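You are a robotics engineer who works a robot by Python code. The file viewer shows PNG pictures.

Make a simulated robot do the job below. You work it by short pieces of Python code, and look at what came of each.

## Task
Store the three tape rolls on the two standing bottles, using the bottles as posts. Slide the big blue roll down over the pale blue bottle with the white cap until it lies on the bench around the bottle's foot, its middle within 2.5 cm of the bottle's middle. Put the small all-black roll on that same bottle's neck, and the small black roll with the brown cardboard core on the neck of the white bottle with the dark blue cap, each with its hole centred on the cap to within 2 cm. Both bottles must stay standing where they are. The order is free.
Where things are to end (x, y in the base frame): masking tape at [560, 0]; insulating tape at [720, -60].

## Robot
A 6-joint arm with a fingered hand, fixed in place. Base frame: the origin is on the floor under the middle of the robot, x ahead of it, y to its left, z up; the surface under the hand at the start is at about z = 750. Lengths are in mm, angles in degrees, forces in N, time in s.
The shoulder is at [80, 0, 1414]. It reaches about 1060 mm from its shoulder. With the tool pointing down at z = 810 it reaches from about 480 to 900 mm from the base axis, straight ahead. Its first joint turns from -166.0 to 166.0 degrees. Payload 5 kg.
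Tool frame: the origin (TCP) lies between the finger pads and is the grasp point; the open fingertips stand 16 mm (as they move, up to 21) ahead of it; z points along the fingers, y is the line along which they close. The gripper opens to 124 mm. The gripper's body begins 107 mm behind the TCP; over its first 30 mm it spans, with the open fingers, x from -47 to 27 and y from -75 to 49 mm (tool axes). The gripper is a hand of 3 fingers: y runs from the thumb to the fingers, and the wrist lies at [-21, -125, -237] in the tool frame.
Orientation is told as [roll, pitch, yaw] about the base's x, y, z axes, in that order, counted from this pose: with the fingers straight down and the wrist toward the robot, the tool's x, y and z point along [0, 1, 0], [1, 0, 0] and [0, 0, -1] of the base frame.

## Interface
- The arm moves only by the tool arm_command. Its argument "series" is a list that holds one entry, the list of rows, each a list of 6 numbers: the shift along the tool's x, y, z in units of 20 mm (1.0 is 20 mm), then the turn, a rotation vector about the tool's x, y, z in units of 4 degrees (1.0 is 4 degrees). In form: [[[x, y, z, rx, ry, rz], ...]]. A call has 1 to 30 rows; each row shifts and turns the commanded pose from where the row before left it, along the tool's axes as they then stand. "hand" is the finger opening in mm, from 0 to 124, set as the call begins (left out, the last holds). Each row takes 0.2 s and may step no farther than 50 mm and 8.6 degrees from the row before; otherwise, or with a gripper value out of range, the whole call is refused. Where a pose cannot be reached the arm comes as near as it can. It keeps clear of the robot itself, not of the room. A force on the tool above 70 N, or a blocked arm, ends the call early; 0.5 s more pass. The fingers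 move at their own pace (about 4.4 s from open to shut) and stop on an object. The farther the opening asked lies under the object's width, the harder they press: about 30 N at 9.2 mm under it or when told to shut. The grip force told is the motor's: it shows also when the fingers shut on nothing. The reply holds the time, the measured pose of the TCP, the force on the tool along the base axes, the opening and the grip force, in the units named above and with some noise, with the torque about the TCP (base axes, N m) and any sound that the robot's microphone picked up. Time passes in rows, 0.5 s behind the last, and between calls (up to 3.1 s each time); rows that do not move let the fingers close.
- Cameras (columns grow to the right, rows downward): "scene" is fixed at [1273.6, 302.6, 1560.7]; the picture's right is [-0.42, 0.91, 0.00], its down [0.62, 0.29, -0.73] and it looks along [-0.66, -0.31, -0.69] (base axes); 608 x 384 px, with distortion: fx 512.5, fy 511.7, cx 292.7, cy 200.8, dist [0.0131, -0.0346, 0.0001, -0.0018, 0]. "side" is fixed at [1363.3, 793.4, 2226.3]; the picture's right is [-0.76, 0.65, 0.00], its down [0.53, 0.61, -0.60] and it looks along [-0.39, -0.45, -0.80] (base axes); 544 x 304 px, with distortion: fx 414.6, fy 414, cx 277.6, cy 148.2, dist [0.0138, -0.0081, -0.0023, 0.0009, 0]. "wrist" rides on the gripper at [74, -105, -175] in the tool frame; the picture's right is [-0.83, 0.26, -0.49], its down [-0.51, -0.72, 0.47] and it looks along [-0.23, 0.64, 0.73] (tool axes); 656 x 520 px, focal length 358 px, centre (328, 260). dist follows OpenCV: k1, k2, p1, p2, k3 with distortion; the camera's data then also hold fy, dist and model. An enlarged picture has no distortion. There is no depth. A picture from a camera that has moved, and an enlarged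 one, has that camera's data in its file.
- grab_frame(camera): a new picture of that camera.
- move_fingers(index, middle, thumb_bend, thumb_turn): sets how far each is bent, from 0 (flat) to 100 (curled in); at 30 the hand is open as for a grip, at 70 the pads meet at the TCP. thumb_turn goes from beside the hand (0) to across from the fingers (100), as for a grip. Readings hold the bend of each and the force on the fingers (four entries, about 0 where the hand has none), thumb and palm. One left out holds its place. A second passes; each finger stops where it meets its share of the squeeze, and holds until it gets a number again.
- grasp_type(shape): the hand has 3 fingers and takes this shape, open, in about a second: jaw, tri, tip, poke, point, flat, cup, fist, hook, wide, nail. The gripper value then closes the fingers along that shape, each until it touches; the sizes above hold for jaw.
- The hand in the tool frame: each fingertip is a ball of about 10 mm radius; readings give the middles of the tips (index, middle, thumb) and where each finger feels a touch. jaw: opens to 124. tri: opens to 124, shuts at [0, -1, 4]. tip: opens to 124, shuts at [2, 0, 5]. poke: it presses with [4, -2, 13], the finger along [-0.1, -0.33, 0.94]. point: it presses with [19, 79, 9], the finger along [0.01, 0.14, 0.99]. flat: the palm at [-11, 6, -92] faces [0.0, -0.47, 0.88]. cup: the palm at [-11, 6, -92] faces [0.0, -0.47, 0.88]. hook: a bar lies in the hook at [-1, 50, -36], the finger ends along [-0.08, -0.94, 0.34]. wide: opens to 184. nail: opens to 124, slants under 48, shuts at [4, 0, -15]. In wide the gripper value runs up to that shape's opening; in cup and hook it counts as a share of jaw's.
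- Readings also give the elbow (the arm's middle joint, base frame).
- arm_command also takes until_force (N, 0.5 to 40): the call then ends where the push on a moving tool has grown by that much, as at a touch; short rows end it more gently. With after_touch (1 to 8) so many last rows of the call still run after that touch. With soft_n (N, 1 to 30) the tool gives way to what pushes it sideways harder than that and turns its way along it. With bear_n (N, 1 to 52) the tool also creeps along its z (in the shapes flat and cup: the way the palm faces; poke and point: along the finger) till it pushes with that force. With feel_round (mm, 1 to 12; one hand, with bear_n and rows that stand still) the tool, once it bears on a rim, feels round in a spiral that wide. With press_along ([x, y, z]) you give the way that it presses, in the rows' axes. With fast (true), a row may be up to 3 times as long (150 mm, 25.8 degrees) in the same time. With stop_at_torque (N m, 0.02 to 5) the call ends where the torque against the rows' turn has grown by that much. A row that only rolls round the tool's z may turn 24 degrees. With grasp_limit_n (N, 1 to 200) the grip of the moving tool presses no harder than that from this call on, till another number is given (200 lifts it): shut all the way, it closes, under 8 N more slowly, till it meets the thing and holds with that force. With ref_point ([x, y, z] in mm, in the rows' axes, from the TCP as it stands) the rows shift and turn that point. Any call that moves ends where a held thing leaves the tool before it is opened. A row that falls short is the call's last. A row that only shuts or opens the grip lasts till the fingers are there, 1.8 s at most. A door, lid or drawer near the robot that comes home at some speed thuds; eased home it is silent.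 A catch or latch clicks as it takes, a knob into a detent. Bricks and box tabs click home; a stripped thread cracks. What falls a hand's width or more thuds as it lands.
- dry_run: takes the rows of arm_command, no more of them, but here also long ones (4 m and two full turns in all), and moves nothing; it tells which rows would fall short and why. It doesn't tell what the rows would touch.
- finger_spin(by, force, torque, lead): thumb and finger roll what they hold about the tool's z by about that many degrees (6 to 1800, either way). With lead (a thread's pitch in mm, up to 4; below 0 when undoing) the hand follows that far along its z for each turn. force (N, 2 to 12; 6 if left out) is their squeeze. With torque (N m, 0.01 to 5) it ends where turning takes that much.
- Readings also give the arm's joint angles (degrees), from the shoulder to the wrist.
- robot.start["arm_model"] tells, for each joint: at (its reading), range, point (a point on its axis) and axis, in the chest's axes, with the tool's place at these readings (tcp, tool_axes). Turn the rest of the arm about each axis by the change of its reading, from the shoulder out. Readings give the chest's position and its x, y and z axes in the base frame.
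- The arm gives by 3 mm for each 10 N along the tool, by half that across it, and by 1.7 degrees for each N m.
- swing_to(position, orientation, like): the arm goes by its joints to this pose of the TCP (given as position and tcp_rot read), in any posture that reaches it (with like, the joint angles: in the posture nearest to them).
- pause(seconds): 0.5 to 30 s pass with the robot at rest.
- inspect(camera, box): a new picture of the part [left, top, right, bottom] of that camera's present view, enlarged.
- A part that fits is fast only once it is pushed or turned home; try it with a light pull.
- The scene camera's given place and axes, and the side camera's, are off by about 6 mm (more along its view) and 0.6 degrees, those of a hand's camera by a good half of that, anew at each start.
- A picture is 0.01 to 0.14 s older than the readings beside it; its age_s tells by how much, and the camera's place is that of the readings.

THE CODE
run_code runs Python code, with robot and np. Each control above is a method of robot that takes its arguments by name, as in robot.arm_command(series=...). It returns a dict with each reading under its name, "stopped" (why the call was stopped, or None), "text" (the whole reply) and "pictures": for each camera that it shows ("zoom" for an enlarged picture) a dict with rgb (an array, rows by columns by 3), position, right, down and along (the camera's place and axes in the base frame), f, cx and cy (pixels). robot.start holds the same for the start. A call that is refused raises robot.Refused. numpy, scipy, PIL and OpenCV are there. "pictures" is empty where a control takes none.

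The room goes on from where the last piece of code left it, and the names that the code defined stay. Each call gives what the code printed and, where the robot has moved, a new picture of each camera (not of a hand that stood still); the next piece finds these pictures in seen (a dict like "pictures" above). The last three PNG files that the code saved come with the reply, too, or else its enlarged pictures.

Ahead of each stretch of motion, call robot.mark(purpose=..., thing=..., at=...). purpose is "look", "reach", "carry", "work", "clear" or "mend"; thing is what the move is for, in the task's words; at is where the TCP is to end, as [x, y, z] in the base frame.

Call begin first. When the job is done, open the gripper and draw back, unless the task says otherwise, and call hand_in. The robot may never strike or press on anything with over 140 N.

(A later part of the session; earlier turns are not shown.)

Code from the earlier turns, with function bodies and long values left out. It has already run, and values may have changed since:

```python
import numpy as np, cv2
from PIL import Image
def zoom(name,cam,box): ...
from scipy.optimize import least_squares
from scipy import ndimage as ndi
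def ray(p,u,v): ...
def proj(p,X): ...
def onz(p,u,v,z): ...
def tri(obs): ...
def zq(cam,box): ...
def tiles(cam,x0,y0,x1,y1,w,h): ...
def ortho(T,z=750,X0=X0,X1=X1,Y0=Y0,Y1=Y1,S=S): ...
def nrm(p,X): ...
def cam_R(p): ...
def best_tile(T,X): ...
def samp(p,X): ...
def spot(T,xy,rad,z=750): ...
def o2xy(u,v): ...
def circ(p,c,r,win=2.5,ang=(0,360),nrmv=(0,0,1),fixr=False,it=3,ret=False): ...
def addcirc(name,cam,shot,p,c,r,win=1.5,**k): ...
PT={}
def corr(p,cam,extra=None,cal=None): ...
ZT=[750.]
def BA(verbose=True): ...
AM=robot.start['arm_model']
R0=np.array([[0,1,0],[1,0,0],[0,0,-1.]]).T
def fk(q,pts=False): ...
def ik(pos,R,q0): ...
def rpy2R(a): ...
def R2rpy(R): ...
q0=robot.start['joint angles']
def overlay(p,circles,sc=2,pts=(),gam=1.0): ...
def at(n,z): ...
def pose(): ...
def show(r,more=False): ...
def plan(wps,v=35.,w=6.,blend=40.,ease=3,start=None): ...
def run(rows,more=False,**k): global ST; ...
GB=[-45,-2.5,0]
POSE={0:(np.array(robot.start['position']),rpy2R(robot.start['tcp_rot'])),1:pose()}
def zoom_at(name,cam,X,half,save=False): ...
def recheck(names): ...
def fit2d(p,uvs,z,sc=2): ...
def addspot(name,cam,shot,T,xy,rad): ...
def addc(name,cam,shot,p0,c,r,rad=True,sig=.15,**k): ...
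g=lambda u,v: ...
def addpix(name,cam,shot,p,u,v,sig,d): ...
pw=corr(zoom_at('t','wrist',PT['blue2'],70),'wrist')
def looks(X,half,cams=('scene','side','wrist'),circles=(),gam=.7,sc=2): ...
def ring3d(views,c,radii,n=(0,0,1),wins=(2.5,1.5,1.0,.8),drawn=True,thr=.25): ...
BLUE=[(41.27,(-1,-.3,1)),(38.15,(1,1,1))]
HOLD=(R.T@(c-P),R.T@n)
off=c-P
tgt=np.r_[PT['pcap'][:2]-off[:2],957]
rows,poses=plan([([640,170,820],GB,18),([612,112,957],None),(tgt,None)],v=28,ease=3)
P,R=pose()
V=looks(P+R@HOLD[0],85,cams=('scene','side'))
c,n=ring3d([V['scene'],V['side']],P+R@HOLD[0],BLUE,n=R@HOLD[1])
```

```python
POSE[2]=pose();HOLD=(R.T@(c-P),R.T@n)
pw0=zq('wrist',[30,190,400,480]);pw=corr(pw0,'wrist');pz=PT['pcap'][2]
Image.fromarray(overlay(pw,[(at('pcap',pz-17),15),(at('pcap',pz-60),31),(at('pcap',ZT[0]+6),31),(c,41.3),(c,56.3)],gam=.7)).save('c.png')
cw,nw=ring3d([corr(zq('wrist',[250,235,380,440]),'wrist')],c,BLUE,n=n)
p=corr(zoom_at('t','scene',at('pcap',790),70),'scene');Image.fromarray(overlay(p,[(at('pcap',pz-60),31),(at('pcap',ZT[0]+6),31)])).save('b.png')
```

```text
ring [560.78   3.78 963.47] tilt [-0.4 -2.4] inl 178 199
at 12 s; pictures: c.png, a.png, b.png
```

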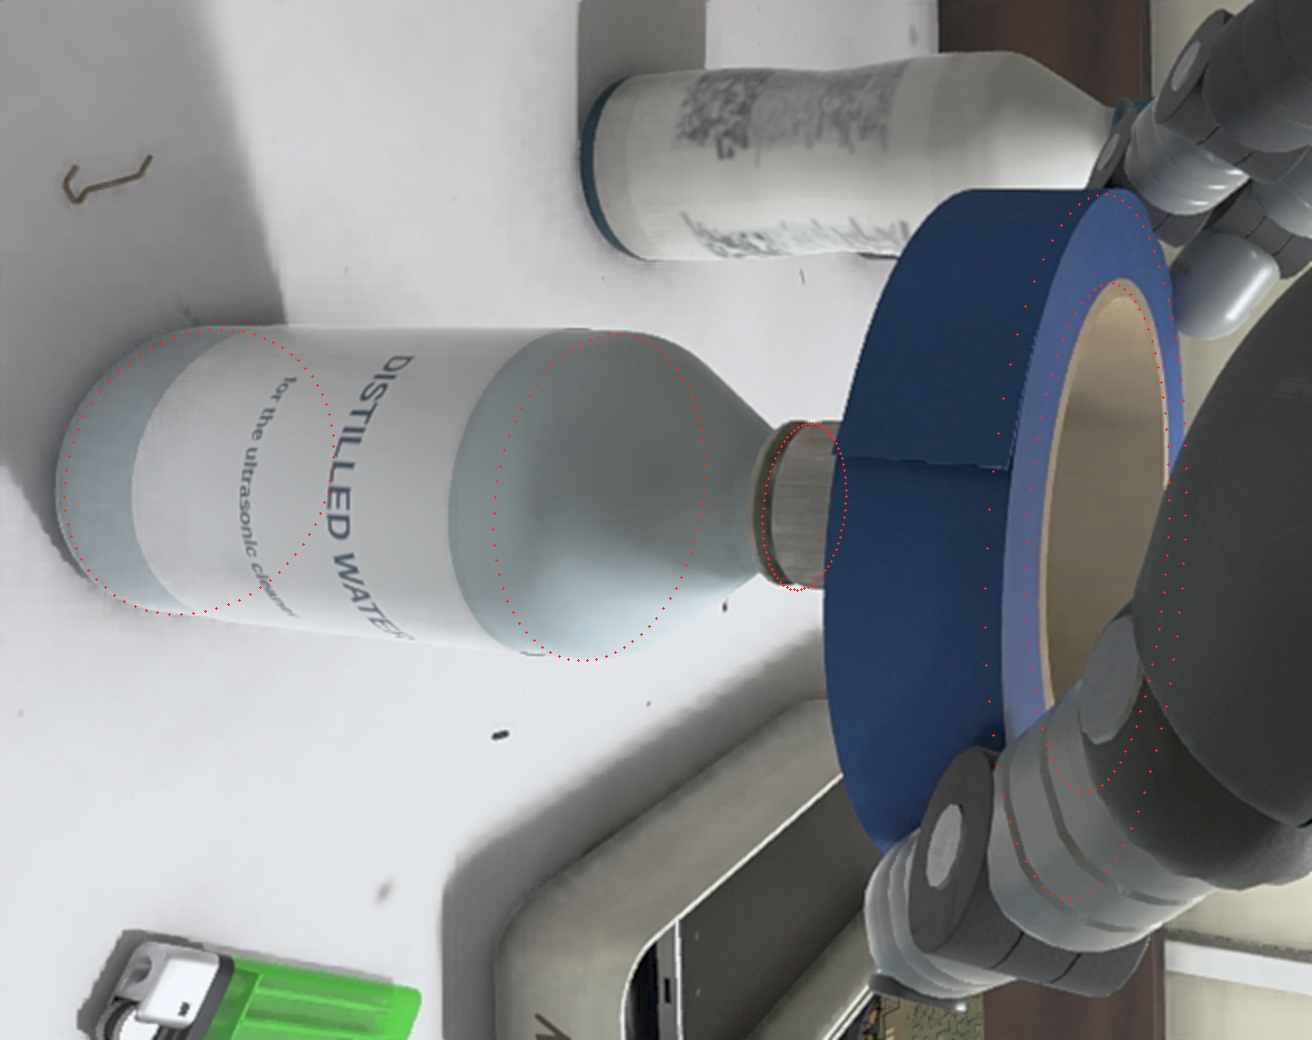

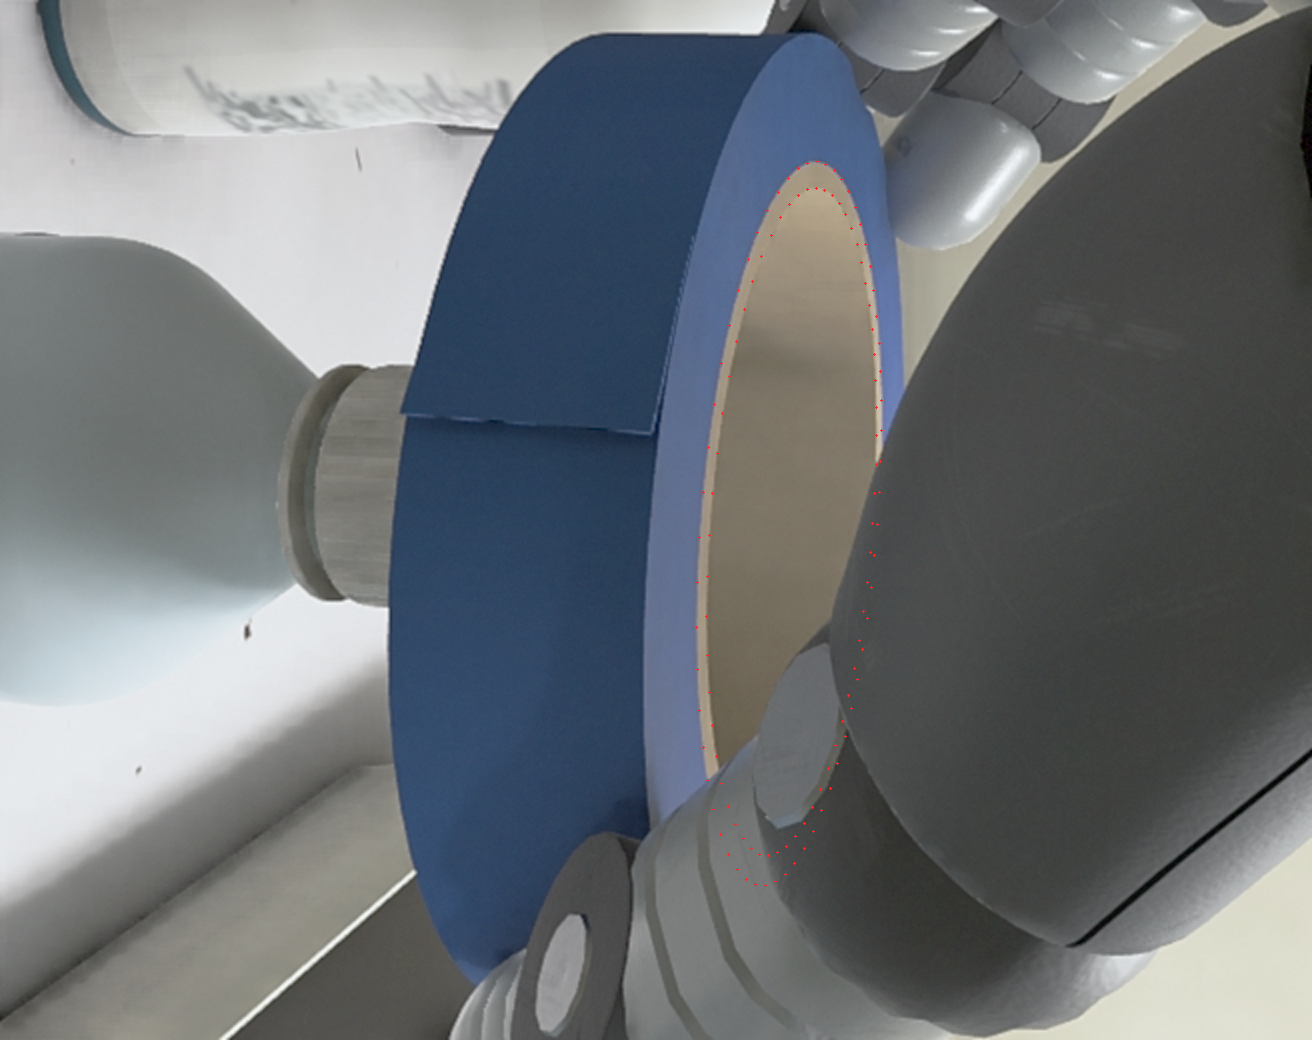

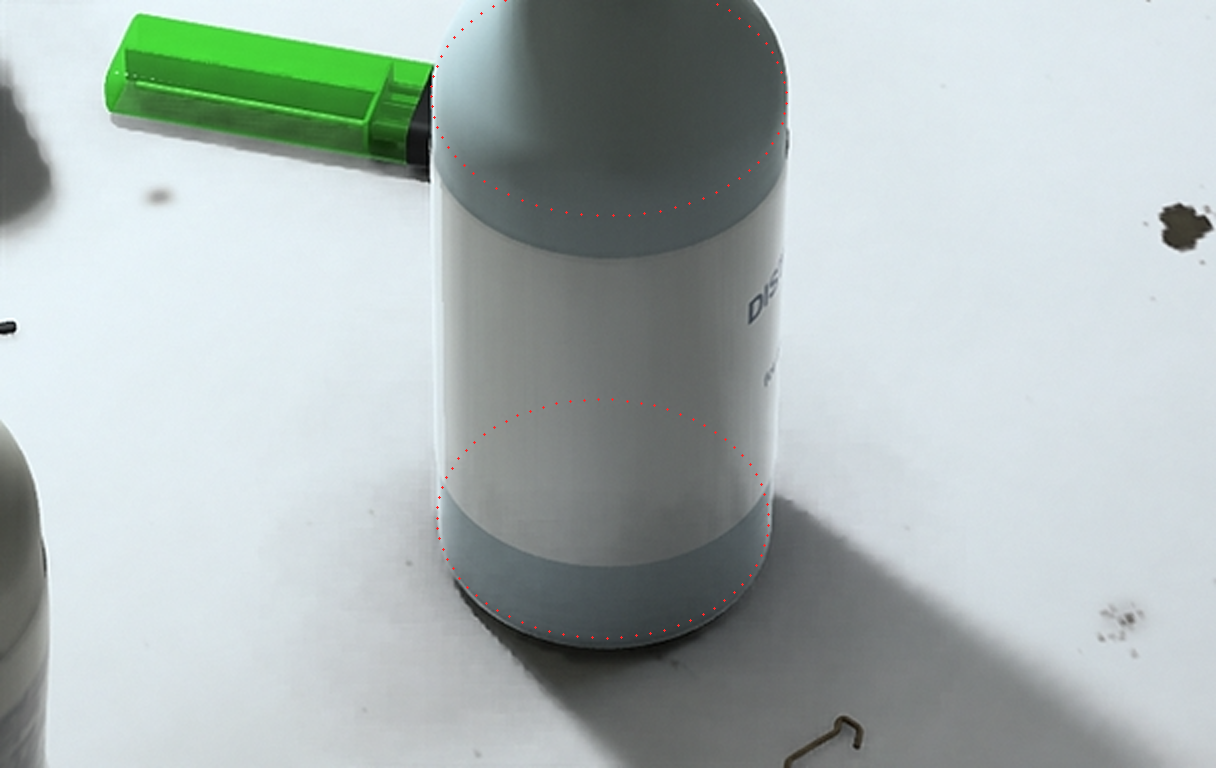

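```python
rows,poses=plan([([560.8,9.3,905],[-47,-2.4,0.1]),([560.8,9.3,812],None)],v=13,ease=2)
r=run(rows)
P,R=pose();V=looks(P+[0,20,35],100,cams=('scene','side'))
c,n=ring3d([V['scene'],V['side']],P+R@HOLD[0],BLUE,n=R@HOLD[1]);print(c-P)
recheck(['pcap'])
```

```text
{'clock': 15.7, 'stopped': None, 'position': [560.8, 8.0, 809.4], 'tcp_rot': [-47.0, -2.7, -0.1], 'ft_force': [-0.3, -0.7, -1.2], 'ft_torque': [0.02, 0.02, 0.0], 'opening': 108.9, 'grip_force': 14.8, 'finger forces': [9.1, 3.2, 0.0, 0.1, 12.3, 0.0], 'fingertips': [[8.9, 61.6, 5.9], [-16.7, 62.1, 5.3], [0.4, -62.6, 3.9]], 'joint angles': [-25.8, -3.2, 0.0, 96.9, -56.2, -74.0, 16.9]}
{'touch': [[7.7, 54.8, 6.2], [-9.6, 57.2, 7.0], [0.0, -53.7, 1.2]], "joints allow a turn about the tool's z of": [90.0, -120.0]}
ring [560.83   3.97 814.78] tilt [0.1 0.5] inl 171 232
[ 0.03 -4.03  5.38]
pcap scene [560.2   3.9 921.7] (array([560.2 ,   3.85, 921.72]), np.float64(14.49), np.float64(0.87))
pcap side [560.2   3.9 921.7] (array([560.28,   3.7 , 921.72]), np.float64(14.45), np.float64(0.83))
at 16 s; pictures: scene, wrist, side, a.png, b.png
```

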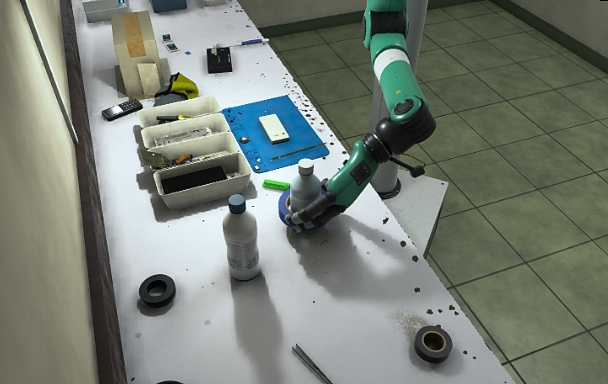

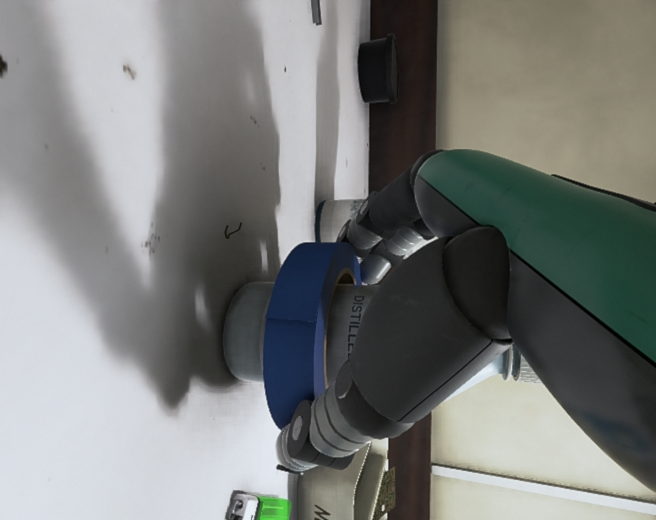

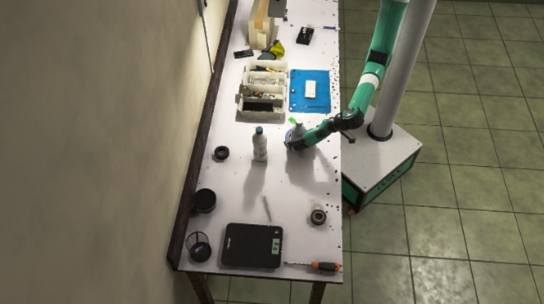

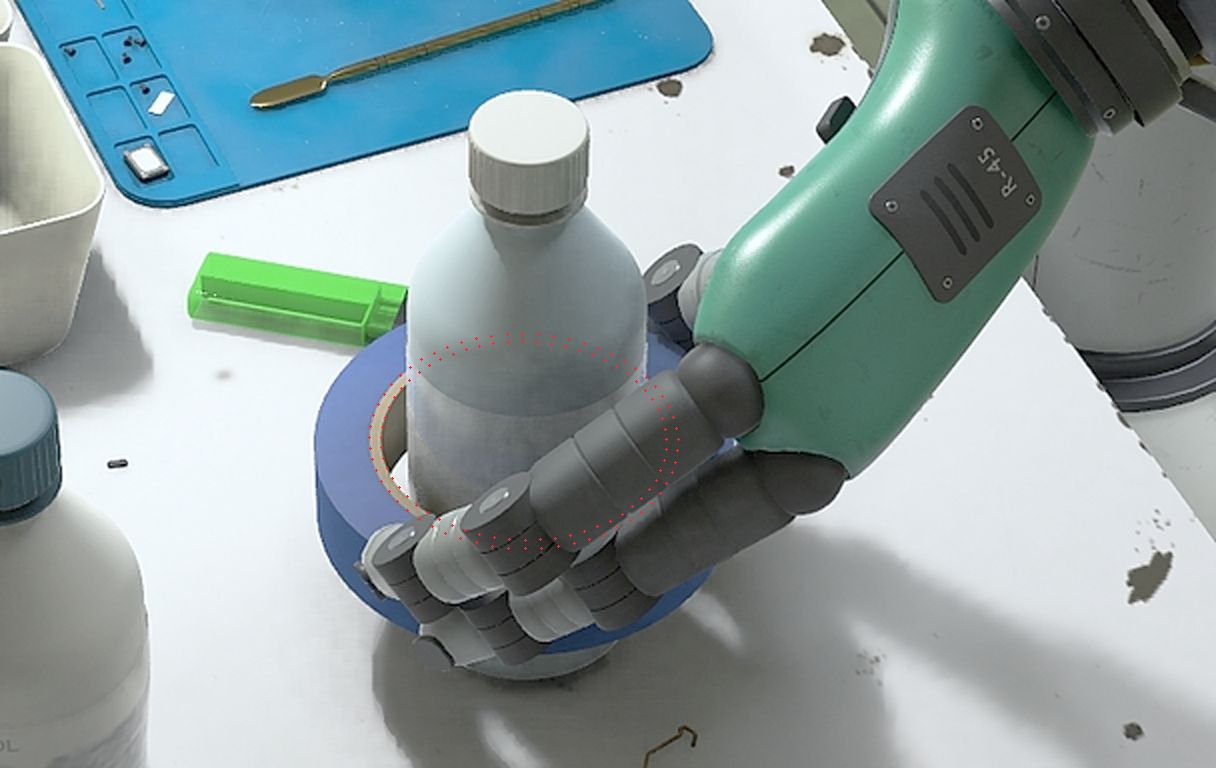

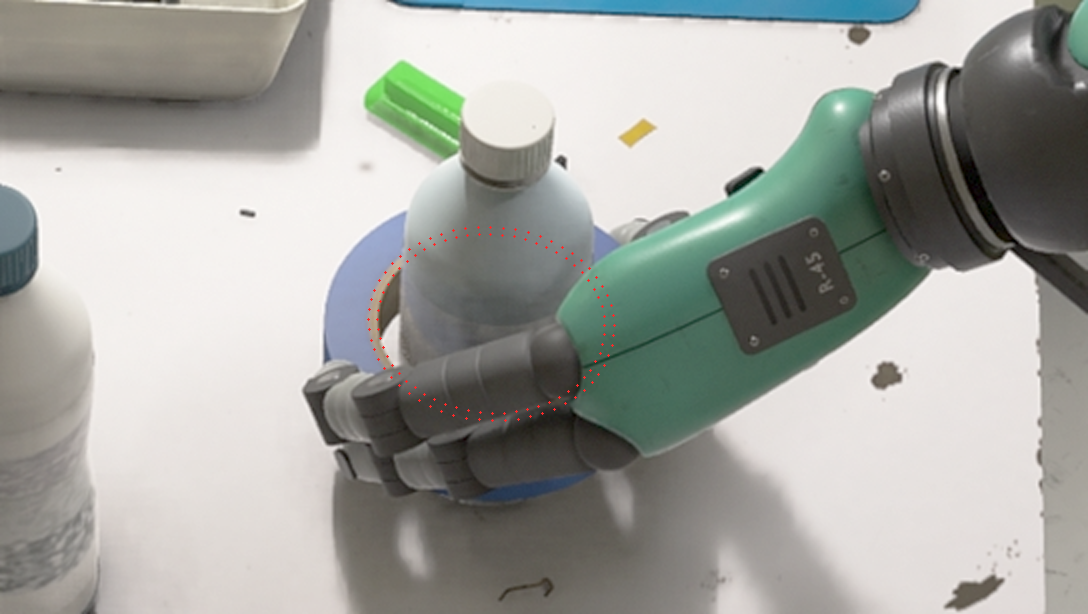

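```python
rows,poses=plan([([560.6,8.3,774],[-46.8,-2.6,-0.1],5),([560.6,8.3,767.5],None,2.5)],ease=1)
r=run(rows,until_force=2.5)
P,R=pose();V=looks(P+[0,20,35],100,cams=('scene','side'))
c,n=ring3d([V['scene'],V['side']],P+R@HOLD[0],BLUE,n=R@HOLD[1]);print(c-P)
recheck(['pcap','brown'])
```

```text
{'clock': 18.1, 'stopped': None, 'position': [560.4, 9.3, 770.2], 'tcp_rot': [-46.8, -2.4, 0.0], 'ft_force': [-0.4, -0.9, 0.9], 'ft_torque': [0.02, -0.05, -0.03], 'opening': 109.7, 'grip_force': 15.2, 'finger forces': [10.0, 3.7, 0.1, 0.0, 12.8, 0.0], 'fingertips': [[7.6, 61.7, 6.3], [-16.7, 62.1, 5.3], [0.4, -62.6, 3.9]], 'joint angles': [-25.8, -2.6, 0.0, 90.3, -57.4, -70.8, 22.3]}
{'touch': [[9.3, 51.8, -13.1], [-10.8, 57.3, 7.3], [0.6, -55.1, 1.4]], "joints allow a turn about the tool's z of": [90.0, -170.0]}
ring [560.23   5.07 775.05] tilt [0.2 0.7] inl 205 266
[-0.17 -4.23  4.85]
pcap scene [560.2   3.9 921.7] (array([560.2 ,   3.85, 921.72]), np.float64(14.5), np.float64(0.86))
pcap side [560.2   3.9 921.7] (array([560.29,   3.71, 921.72]), np.float64(14.43), np.float64(0.87))
brown scene [742.1 325.2 769. ] (array([742.11, 325.18, 769.  ]), np.float64(20.46), np.float64(1.0))
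brown side [742.1 325.2 769. ] (array([742.19, 325.25, 769.  ]), np.float64(20.5), np.float64(1.0))
at 18 s; pictures: scene, wrist, side, a.png, b.png
```

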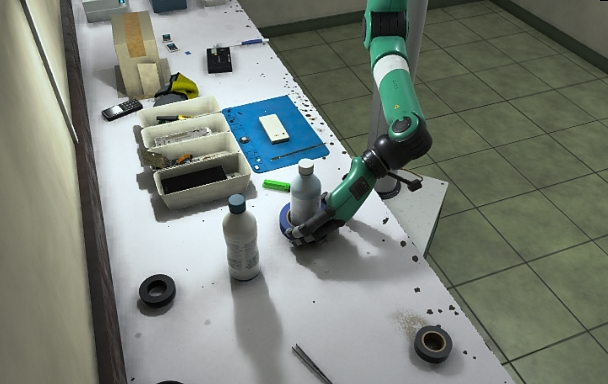

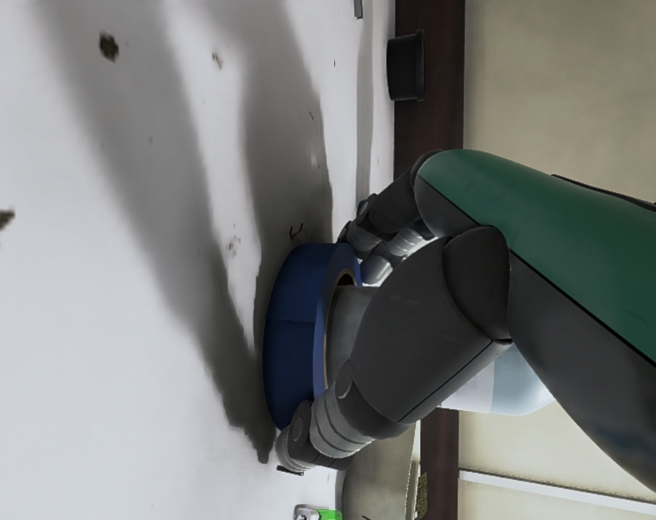

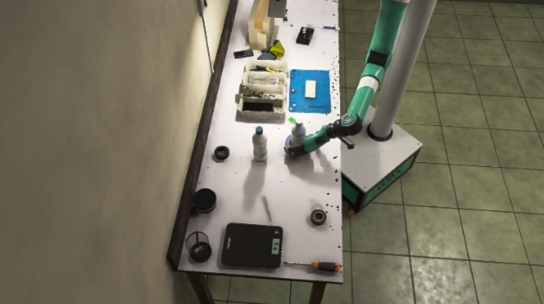

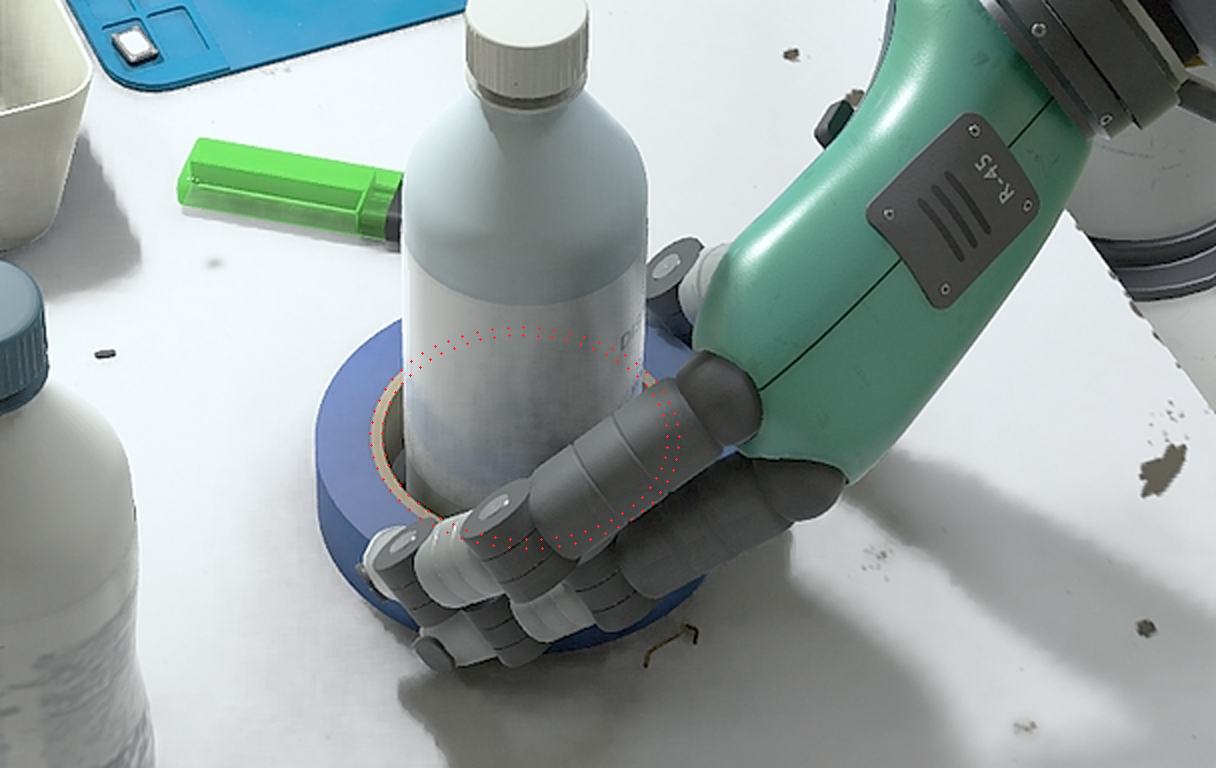

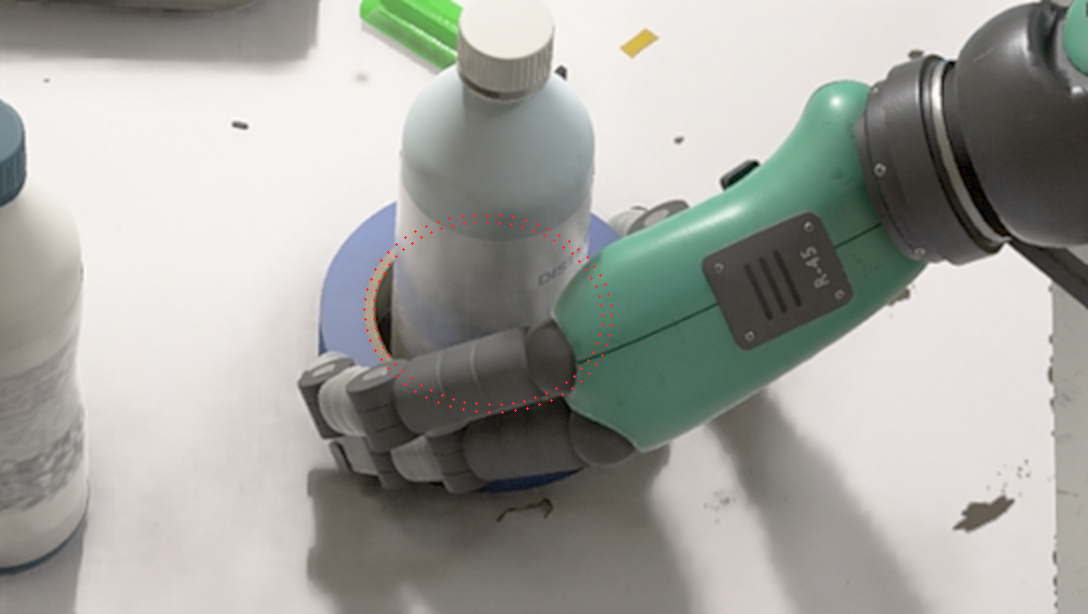

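```python
for name,pos,ors in [('black',[843,-174,767],[[0,0,15],[0,0,25],[0,0,30],[0,0,35],[0,-3,30]]),('black up',[843,-174,970],[[0,0,25],[0,0,30]]),('brown',[742,328,767],[[0,0,0],[0,0,15]]),
   ('white',[724,-54,965],[[0,0,-25],[0,0,-10],[0,0,25]]),('pale',[560,6,945],[[0,0,-20],[0,0,0],[0,0,25]]),('pale',[560,6,975],[[0,0,-20],[0,0,0],[0,0,25]]),('pale',[560,6,905],[[0,0,-20],[0,0,0],[0,0,25]])]:
    for o in ors:
        q,e=ik(np.array(pos),rpy2R(o),q0);J=fk(q,True)[2];cam=pos+rpy2R(o)@[74,-105,-175]
        print(name,pos,o,q.round(0),round(e,1),'J4',J[4].round(0),'wrist',J[5].round(0),'cam',cam.round(0),round(np.hypot(*(cam-PT['wcap'])[:2])))
```

```text
black [843, -174, 767] [0, 0, 15] [ 19.  53.   0.  12.  33. -36. -56.] 9.3 J4 [ 502. -146. 1112.] wrist [ 716. -220. 1006.] cam [ 722. -130.  942.] 73
black [843, -174, 767] [0, 0, 25] [ 20.  54.   0.  12.  38. -40. -69.] 19.5 J4 [ 501. -153. 1114.] wrist [ 714. -230. 1009.] cam [ 717. -151.  942.] 95
black [843, -174, 767] [0, 0, 30] [ 20.  54.   0.  12.  40. -42. -74.] 24.9 J4 [ 501. -155. 1115.] wrist [ 714. -234. 1011.] cam [ 715. -162.  942.] 106
black [843, -174, 767] [0, 0, 35] [ 21.  54.   0.  12.  41. -44. -79.] 30.5 J4 [ 501. -158. 1117.] wrist [ 714. -238. 1013.] cam [ 715. -174.  942.] 117
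black [843, -174, 767] [0, -3, 30] [ 21.  53.   0.  12.  44. -42. -78.] 22.8 J4 [ 496. -160. 1111.] wrist [ 707. -241. 1004.] cam [ 707. -167.  936.] 112
black up [843, -174, 970] [0, 0, 25] [ 20.  48.   0.  54.  26. -76. -46.] 0.0 J4 [ 510. -161. 1153.] wrist [ 739. -246. 1207.] cam [ 717. -151. 1145.] 95
black up [843, -174, 970] [0, 0, 30] [ 21.  50.   0.  51.  29. -77. -52.] 0.0 J4 [ 516. -167. 1161.] wrist [ 746. -255. 1207.] cam [ 715. -162. 1145.] 106
brown [742, 328, 767] [0, 0, 0] [-30.  33.   0.  51. -22. -52.  38.] 0.0 J4 [ 401.  183. 1033.] wrist [ 617.  307. 1004.] cam [637. 402. 942.] 467
brown [742, 328, 767] [0, 0, 15] [-27.  31.   0.  53.  -9. -48.  16.] 0.0 J4 [ 405.  163. 1029.] wrist [ 627.  275. 1004.] cam [621. 372. 942.] 441
white [724, -54, 965] [0, 0, -25] [  2.  21.   0. 100. -13. -87.  19.] 0.0 J4 [ 389.  -12. 1071.] wrist [ 602.  -21. 1202.] cam [ 660.   57. 1140.] 131
white [724, -54, 965] [0, 0, -10] [  6.  21.   0. 101.  -2. -85.   4.] 0.0 J4 [ 386.  -32. 1070.] wrist [ 597.  -53. 1202.] cam [ 633.   37. 1140.] 130
white [724, -54, 965] [0, 0, 25] [ 13.  25.   0.  94.  22. -89. -33.] 0.0 J4 [ 408.  -77. 1080.] wrist [ 620. -126. 1202.] cam [ 598.  -31. 1140.] 129
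pale [560, 6, 945] [0, 0, -20] [ -5.  -1.   0. 127. -15. -91.  20.] 0.0 J4 [ 233.   12. 1036.] wrist [ 435.   29. 1182.] cam [ 487.  111. 1120.] 291
pale [560, 6, 945] [0, 0, 0] [  2.  -1.   0. 127.   1. -89.  -2.] 0.0 J4 [ 233.   -7. 1036.] wrist [ 435.  -15. 1182.] cam [ 455.   80. 1120.] 302
pale [560, 6, 945] [0, 0, 25] [ 10.   3.   0. 123.  20. -94. -28.] 0.0 J4 [ 255.  -31. 1037.] wrist [ 456.  -66. 1182.] cam [ 434.   29. 1120.] 303
pale [560, 6, 975] [0, 0, -20] [ -5.   2.   0. 129. -15. -96.  18.] 0.0 J4 [ 247.   13. 1048.] wrist [ 435.   29. 1212.] cam [ 487.  111. 1150.] 291
pale [560, 6, 975] [0, 0, 0] [  2.   2.   0. 129.   1. -94.  -2.] 0.0 J4 [ 247.   -7. 1048.] wrist [ 435.  -15. 1212.] cam [ 455.   80. 1150.] 302
pale [560, 6, 975] [0, 0, 25] [ 10.   5.   0. 125.  20. -98. -26.] 0.0 J4 [ 268.  -33. 1050.] wrist [ 456.  -66. 1212.] cam [ 434.   29. 1150.] 303
pale [560, 6, 905] [0, 0, -20] [ -5.  -3.   0. 122. -15. -85.  21.] 0.0 J4 [ 218.   11. 1020.] wrist [ 435.   29. 1142.] cam [ 487.  111. 1080.] 291
pale [560, 6, 905] [0, 0, 0] [  2.  -3.   0. 123.   2. -82.  -2.] 0.0 J4 [ 217.   -6. 1020.] wrist [ 435.  -15. 1142.] cam [ 455.   80. 1080.] 302
pale [560, 6, 905] [0, 0, 25] [ 10.   0.   0. 119.  20. -87. -30.] 0.0 J4 [ 240.  -28. 1021.] wrist [ 456.  -66. 1142.] cam [ 434.   29. 1080.] 303
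at 18 s; pictures: none, as the robot has not moved
```

```python
SH=fk(q0,True)[2][1];WR=R0.T@(fk(AM['at'],True)[2][5]-fk(AM['at'])[0])
for j in (12,16,20,25,30):
    print(j,np.linalg.norm(fk([0,50,0,j,0,0,0],True)[2][5]-SH).round(1),end='; ')
print(SH,WR)
P1,R1=POSE[1]
zoom('cam','scene',[370,120,450,200]);
TIPS=np.array([[8.5,41,8],[-16,42,8],[0,-42,7]]);CB=np.array([77,-113,-184.]);res=[]
def dbot(X):
    h=np.hypot(*(X-PT['wcap'])[:2]);prof=[(15,z) for z in range(918,943,4)]+[(0,942),(8,942),(20,905),(26,895),(31,880),(31,860)]
    return min(np.hypot(h-a,X[2]-b) for a,b in prof)
for ro in range(-15,16,3):
  for pi in range(-6,3,1):
    for ya in range(-60,41,3):
        R=rpy2R([ro,pi,ya]);t=TIPS@R.T;z=750+12.5-t[:,2].min();top=z+t[:,2].max()-750
        if top>18: continue
        P=np.r_[PT['black'][:2]-(R@[-2,0,8])[:2],z]
        d=np.linalg.norm(P+R@WR-SH);cl=min(dbot(P+R@CB)-21,dbot(P+R@WR)-65,dbot(P+R@[-15,-70,-170])-48)
        res.append((ro,pi,ya,top,d,cl))
res=np.array(res)
for lim in (780,785,790,793,796,800,805):
    k=res[res[:,4]<lim]
    if len(k): print(lim,k[np.argsort(-k[:,5])[:3]].round(1).tolist())
```

```text
12 787.0; 16 786.4; 20 784.9; 25 781.6; 30 776.9; [  80.    0. 1414.] [ -21.3 -124.8 -237.5]
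cam (384, 608, 3) {'position': array([1273.6,  302.6, 1560.7]), 'right': array([-0.42,  0.91,  0.  ]), 'down': array([ 0.62,  0.29, -0.73]), 'along': array([-0.66, -0.31, -0.69]), 'f': 2457.5, 'cx': -258.7, 'cy': 387.9, 'age_s': 0.103}
780 [[-12.0, -2.0, 24.0, 17.8, 778.6, 35.9], [3.0, 2.0, -33.0, 17.3, 776.2, 34.5], [9.0, 1.0, -39.0, 17.5, 767.8, 34.4]]
785 [[-12.0, -2.0, 30.0, 17.8, 785.0, 51.5], [-12.0, -2.0, 27.0, 17.8, 781.6, 44.2], [-12.0, -1.0, 27.0, 17.6, 782.6, 42.1]]
790 [[-12.0, -2.0, 33.0, 17.8, 788.7, 58.9], [-12.0, -1.0, 33.0, 17.6, 789.4, 57.9], [-12.0, -2.0, 30.0, 17.8, 785.0, 51.5]]
793 [[-12.0, -2.0, 36.0, 17.8, 792.6, 66.6], [-12.0, -2.0, 33.0, 17.8, 788.7, 58.9], [-9.0, -2.0, 30.0, 16.9, 792.6, 58.4]]
796 [[-12.0, -2.0, 36.0, 17.8, 792.6, 66.6], [-12.0, -1.0, 36.0, 17.6, 793.2, 65.3], [-12.0, 0.0, 36.0, 17.6, 793.8, 64.3]]
800 [[-12.0, -2.0, 39.0, 17.8, 796.9, 74.2], [-12.0, -1.0, 39.0, 17.6, 797.3, 72.9], [-12.0, 0.0, 39.0, 17.6, 797.7, 71.7]]
805 [[-6.0, -3.0, 33.0, 17.6, 804.0, 74.9], [-12.0, -2.0, 39.0, 17.8, 796.9, 74.2], [-9.0, -2.0, 36.0, 16.9, 801.1, 73.4]]
at 18 s; pictures: cam.png
```

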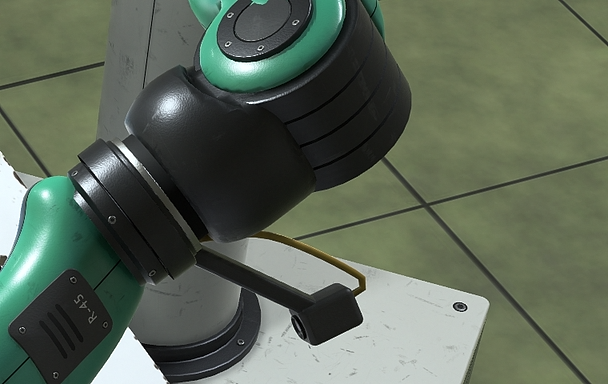

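```python
def hand_spheres(op):
    h=op/2+10;S=[]
    def seg(a,b,r,n=5):
        for t in np.linspace(0,1,n): S.append((*(np.array(a)*(1-t)+np.array(b)*t),r))
    for x,xb in ((9,12),(-16,-24)):
        seg((x,h,5),(x,h*.7+30,-30),13);seg((x,h*.7+30,-30),(xb,45,-85),14)
    seg((0,-h,3),(5,-h*.5-25,-55),14);seg((5,-h*.5-25,-55),(8,-30,-110),20)
    seg((-8,20,-108),(-12,-55,-155),30);seg((-15,-75,-175),WR,45);S.append((*WR,62));S.append((*CB,21));seg((10,-75,-175),CB,10)
    return np.array(S)
def clear(poses,op):
    S=hand_spheres(op);out=[]
    for P,R in poses:
        X=P+S[:,:3]@R.T;m=[]
        for n in('pcap','wcap'):
            zt_=PT[n][2];prof=np.array([(0,zt_),(8,zt_)]+[(15,zt_-d) for d in range(0,26,4)]+[(22,zt_-36),(28,zt_-46)]+[(31,z) for z in np.arange(750,zt_-55,5)]+EXP.get(n,[]))
            h=np.hypot(*(X-PT[n])[:,:2].T);m.append((np.hypot(h[:,None]-prof[:,0],X[:,2:3]-prof[:,1]).min(1)-S[:,3]).min())
        out.append(m)
    return np.array(out).round(0).T
EXP={}
GK=[-13,-2,26];RK=rpy2R(GK);t=TIPS@RK.T;PK=np.r_[PT['black'][:2]-(RK@[-2,0,8])[:2],750+12.5-t[:,2].min()];print(PK,t)
rows,poses=plan([([560.4,16,802],None,12),([565,70,865],[-42,-2,4],24)],ease=2)
print(clear(poses,124))
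robot.mark(purpose='clear',thing='big blue roll',at=[565,70,865])
run([[0]*6],hand=124)
run(rows)
rows,poses=plan([([605,60,1000],[-28,-2,12]),([750,-80,1003],[-17,-2,22]),([PK[0],PK[1],950],GK),([PK[0],PK[1],812],None,28)],v=36,ease=3)
print(len(rows));print(clear(poses,110));print(robot.dry_run(series=[rows])['text'])
recheck(['pcap','black'])
```

```text
[ 842.52 -174.14  770.78] [[ 34.29  23.94  -8.27]
 [ 45.48   2.83  -2.73]
 [-36.82 -19.71  -8.28]]
[[ 19.  20.  21.  24.  27.  29.  32.  38.  43.  44.]
 [ 61.  62.  62.  64.  66.  72.  81.  91.  98. 101.]]
{'clock': 19.6, 'stopped': None, 'position': [560.3, 9.5, 769.9], 'tcp_rot': [-46.7, -2.3, -0.2], 'ft_force': [0.5, 0.8, -0.2], 'ft_torque': [-0.02, 0.0, 0.0], 'opening': 121.1, 'grip_force': 0.0, 'finger forces': [0.3, 0.0, 0.0, 0.0, 0.0, 0.1], 'fingertips': [[7.6, 68.1, 4.8], [-16.4, 71.9, 5.3], [-0.4, -72.6, 2.5]], 'joint angles': [-25.8, -2.6, 0.0, 90.3, -57.3, -70.7, 22.2]}
{'mean force': [0.34, -0.16, 0.3], 'touch': [[8.6, 50.2, -14.1], None, None], "joints allow a turn about the tool's z of": [90.0, -170.0]}
{'clock': 21.8, 'stopped': None, 'position': [561.4, 69.9, 864.8], 'tcp_rot': [-42.3, -1.8, 3.7], 'ft_force': [-0.4, 0.6, 0.3], 'ft_torque': [0.01, -0.04, -0.02], 'opening': 119.2, 'grip_force': 0.0, 'finger forces': [0.1, 0.0, 0.0, 0.0, 0.0, 0.0], 'fingertips': [[7.8, 72.5, 3.8], [-16.4, 71.9, 5.3], [-0.4, -72.6, 2.5]], 'joint angles': [-31.0, -0.8, 0.0, 105.2, -50.3, -81.2, 10.5]}
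{"joints allow a turn about the tool's z of": [80.0, -100.0]}
22
[[ 42.  40.  38.  40.  36.  44.  54.  60.  68.  88. 116. 145. 174. 203. 209. 213. 208. 195. 178. 163. 154. 149. 148.]
 [107. 106. 102. 102. 107. 103.  95.  81.  65.  59.  60.  54.  55.  67.  88. 102. 107. 105.  92.  70.  55.  48.  46.]]
every row is in reach
fingertips at the last pose, as now bent (base frame): [[907.0, -135.0, 808.0], [917.0, -156.0, 812.0], [781.0, -205.0, 806.0]]
pcap scene [560.2   3.9 921.7] (array([560.2 ,   3.85, 921.72]), np.float64(14.49), np.float64(0.86))
pcap side [560.2   3.9 921.7] (array([560.23,   3.66, 921.72]), np.float64(14.48), np.float64(0.78))
black scene [ 844.4 -177.4  769.2] (array([ 844.48, -177.51,  769.25]), np.float64(33.02), np.float64(0.88))
black side [ 844.4 -177.4  769.2] (array([ 844.32, -177.6 ,  769.25]), np.float64(33.0), np.float64(0.9))
at 22 s; pictures: scene, wrist, side, 164_zoom.png, 166_zoom.png, 168_zoom.png
```

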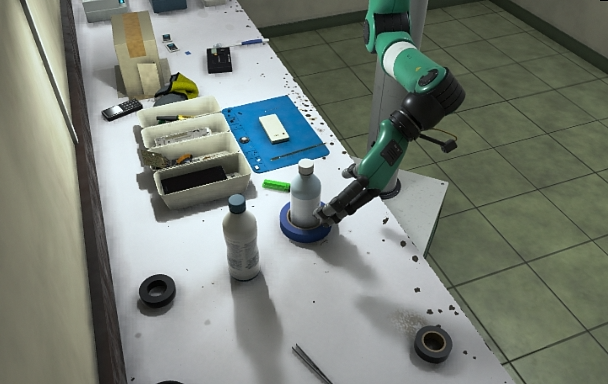

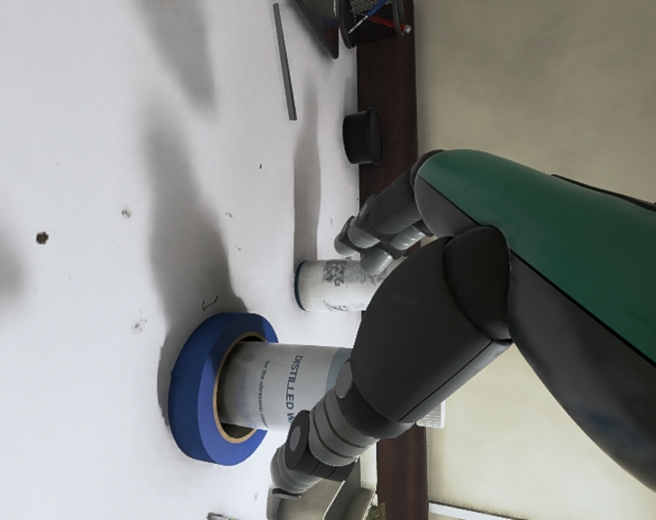

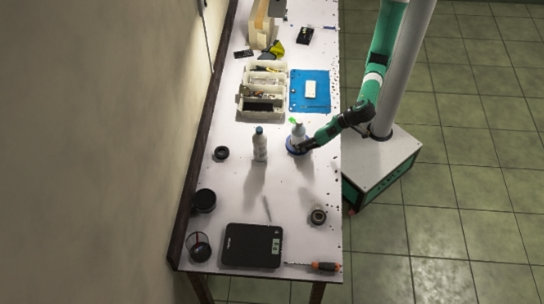

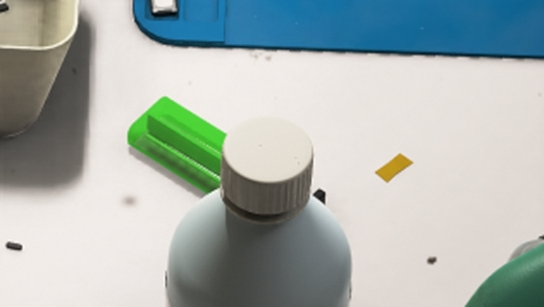

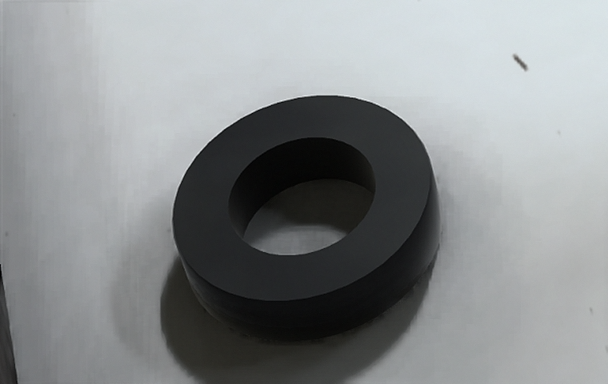

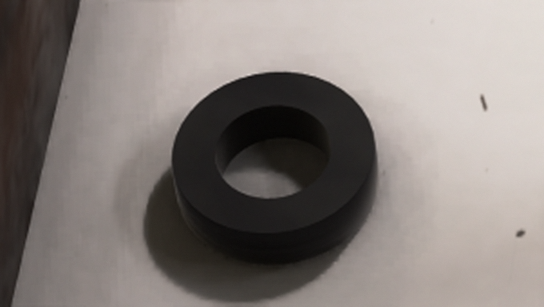

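```python
robot.mark(purpose='reach',thing='small all-black roll',at=[float(x) for x in PK.round()])
r=run(rows,hand=88)
POSE[3]=pose()
V=looks(PT['black'],60,circles=[(PT['black'],33),(PT['black'],19)])
for k,p in V.items(): print(k,circ(p,PT['black'],33,win=2.5,fixr=True),circ(p,PT['black'],19,win=2.5,fixr=True))
```

```text
{'clock': 26.7, 'stopped': None, 'position': [844.0, -173.5, 810.4], 'tcp_rot': [-12.5, -2.0, 26.0], 'ft_force': [-0.5, 0.0, -0.2], 'ft_torque': [0.01, 0.02, 0.0], 'opening': 88.3, 'grip_force': 0.1, 'finger forces': [0.1, 0.0, 0.1, 0.0, 0.1, 0.0], 'fingertips': [[8.8, 53.7, 4.7], [-15.6, 54.0, 5.6], [0.3, -55.1, 4.1]], 'joint angles': [17.9, 41.0, 0.0, 42.0, 24.6, -48.5, -58.7]}
{"joints allow a turn about the tool's z of": [90.0, -10.0]}
scene (array([ 844.31, -177.43,  769.25]), np.float64(33.0), np.float64(0.58)) (array([ 844.33, -177.51,  769.25]), np.float64(19.0), np.float64(0.65))
side (array([ 844.11, -177.34,  769.25]), np.float64(33.0), np.float64(0.67)) (array([ 844.38, -177.46,  769.25]), np.float64(19.0), np.float64(0.61))
wrist (array([ 843.18, -178.06,  769.25]), np.float64(33.0), np.float64(0.79)) (array([ 843.19, -178.15,  769.25]), np.float64(19.0), np.float64(0.94))
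at 27 s; pictures: scene, wrist, side, a.png, b.png, c.png
```

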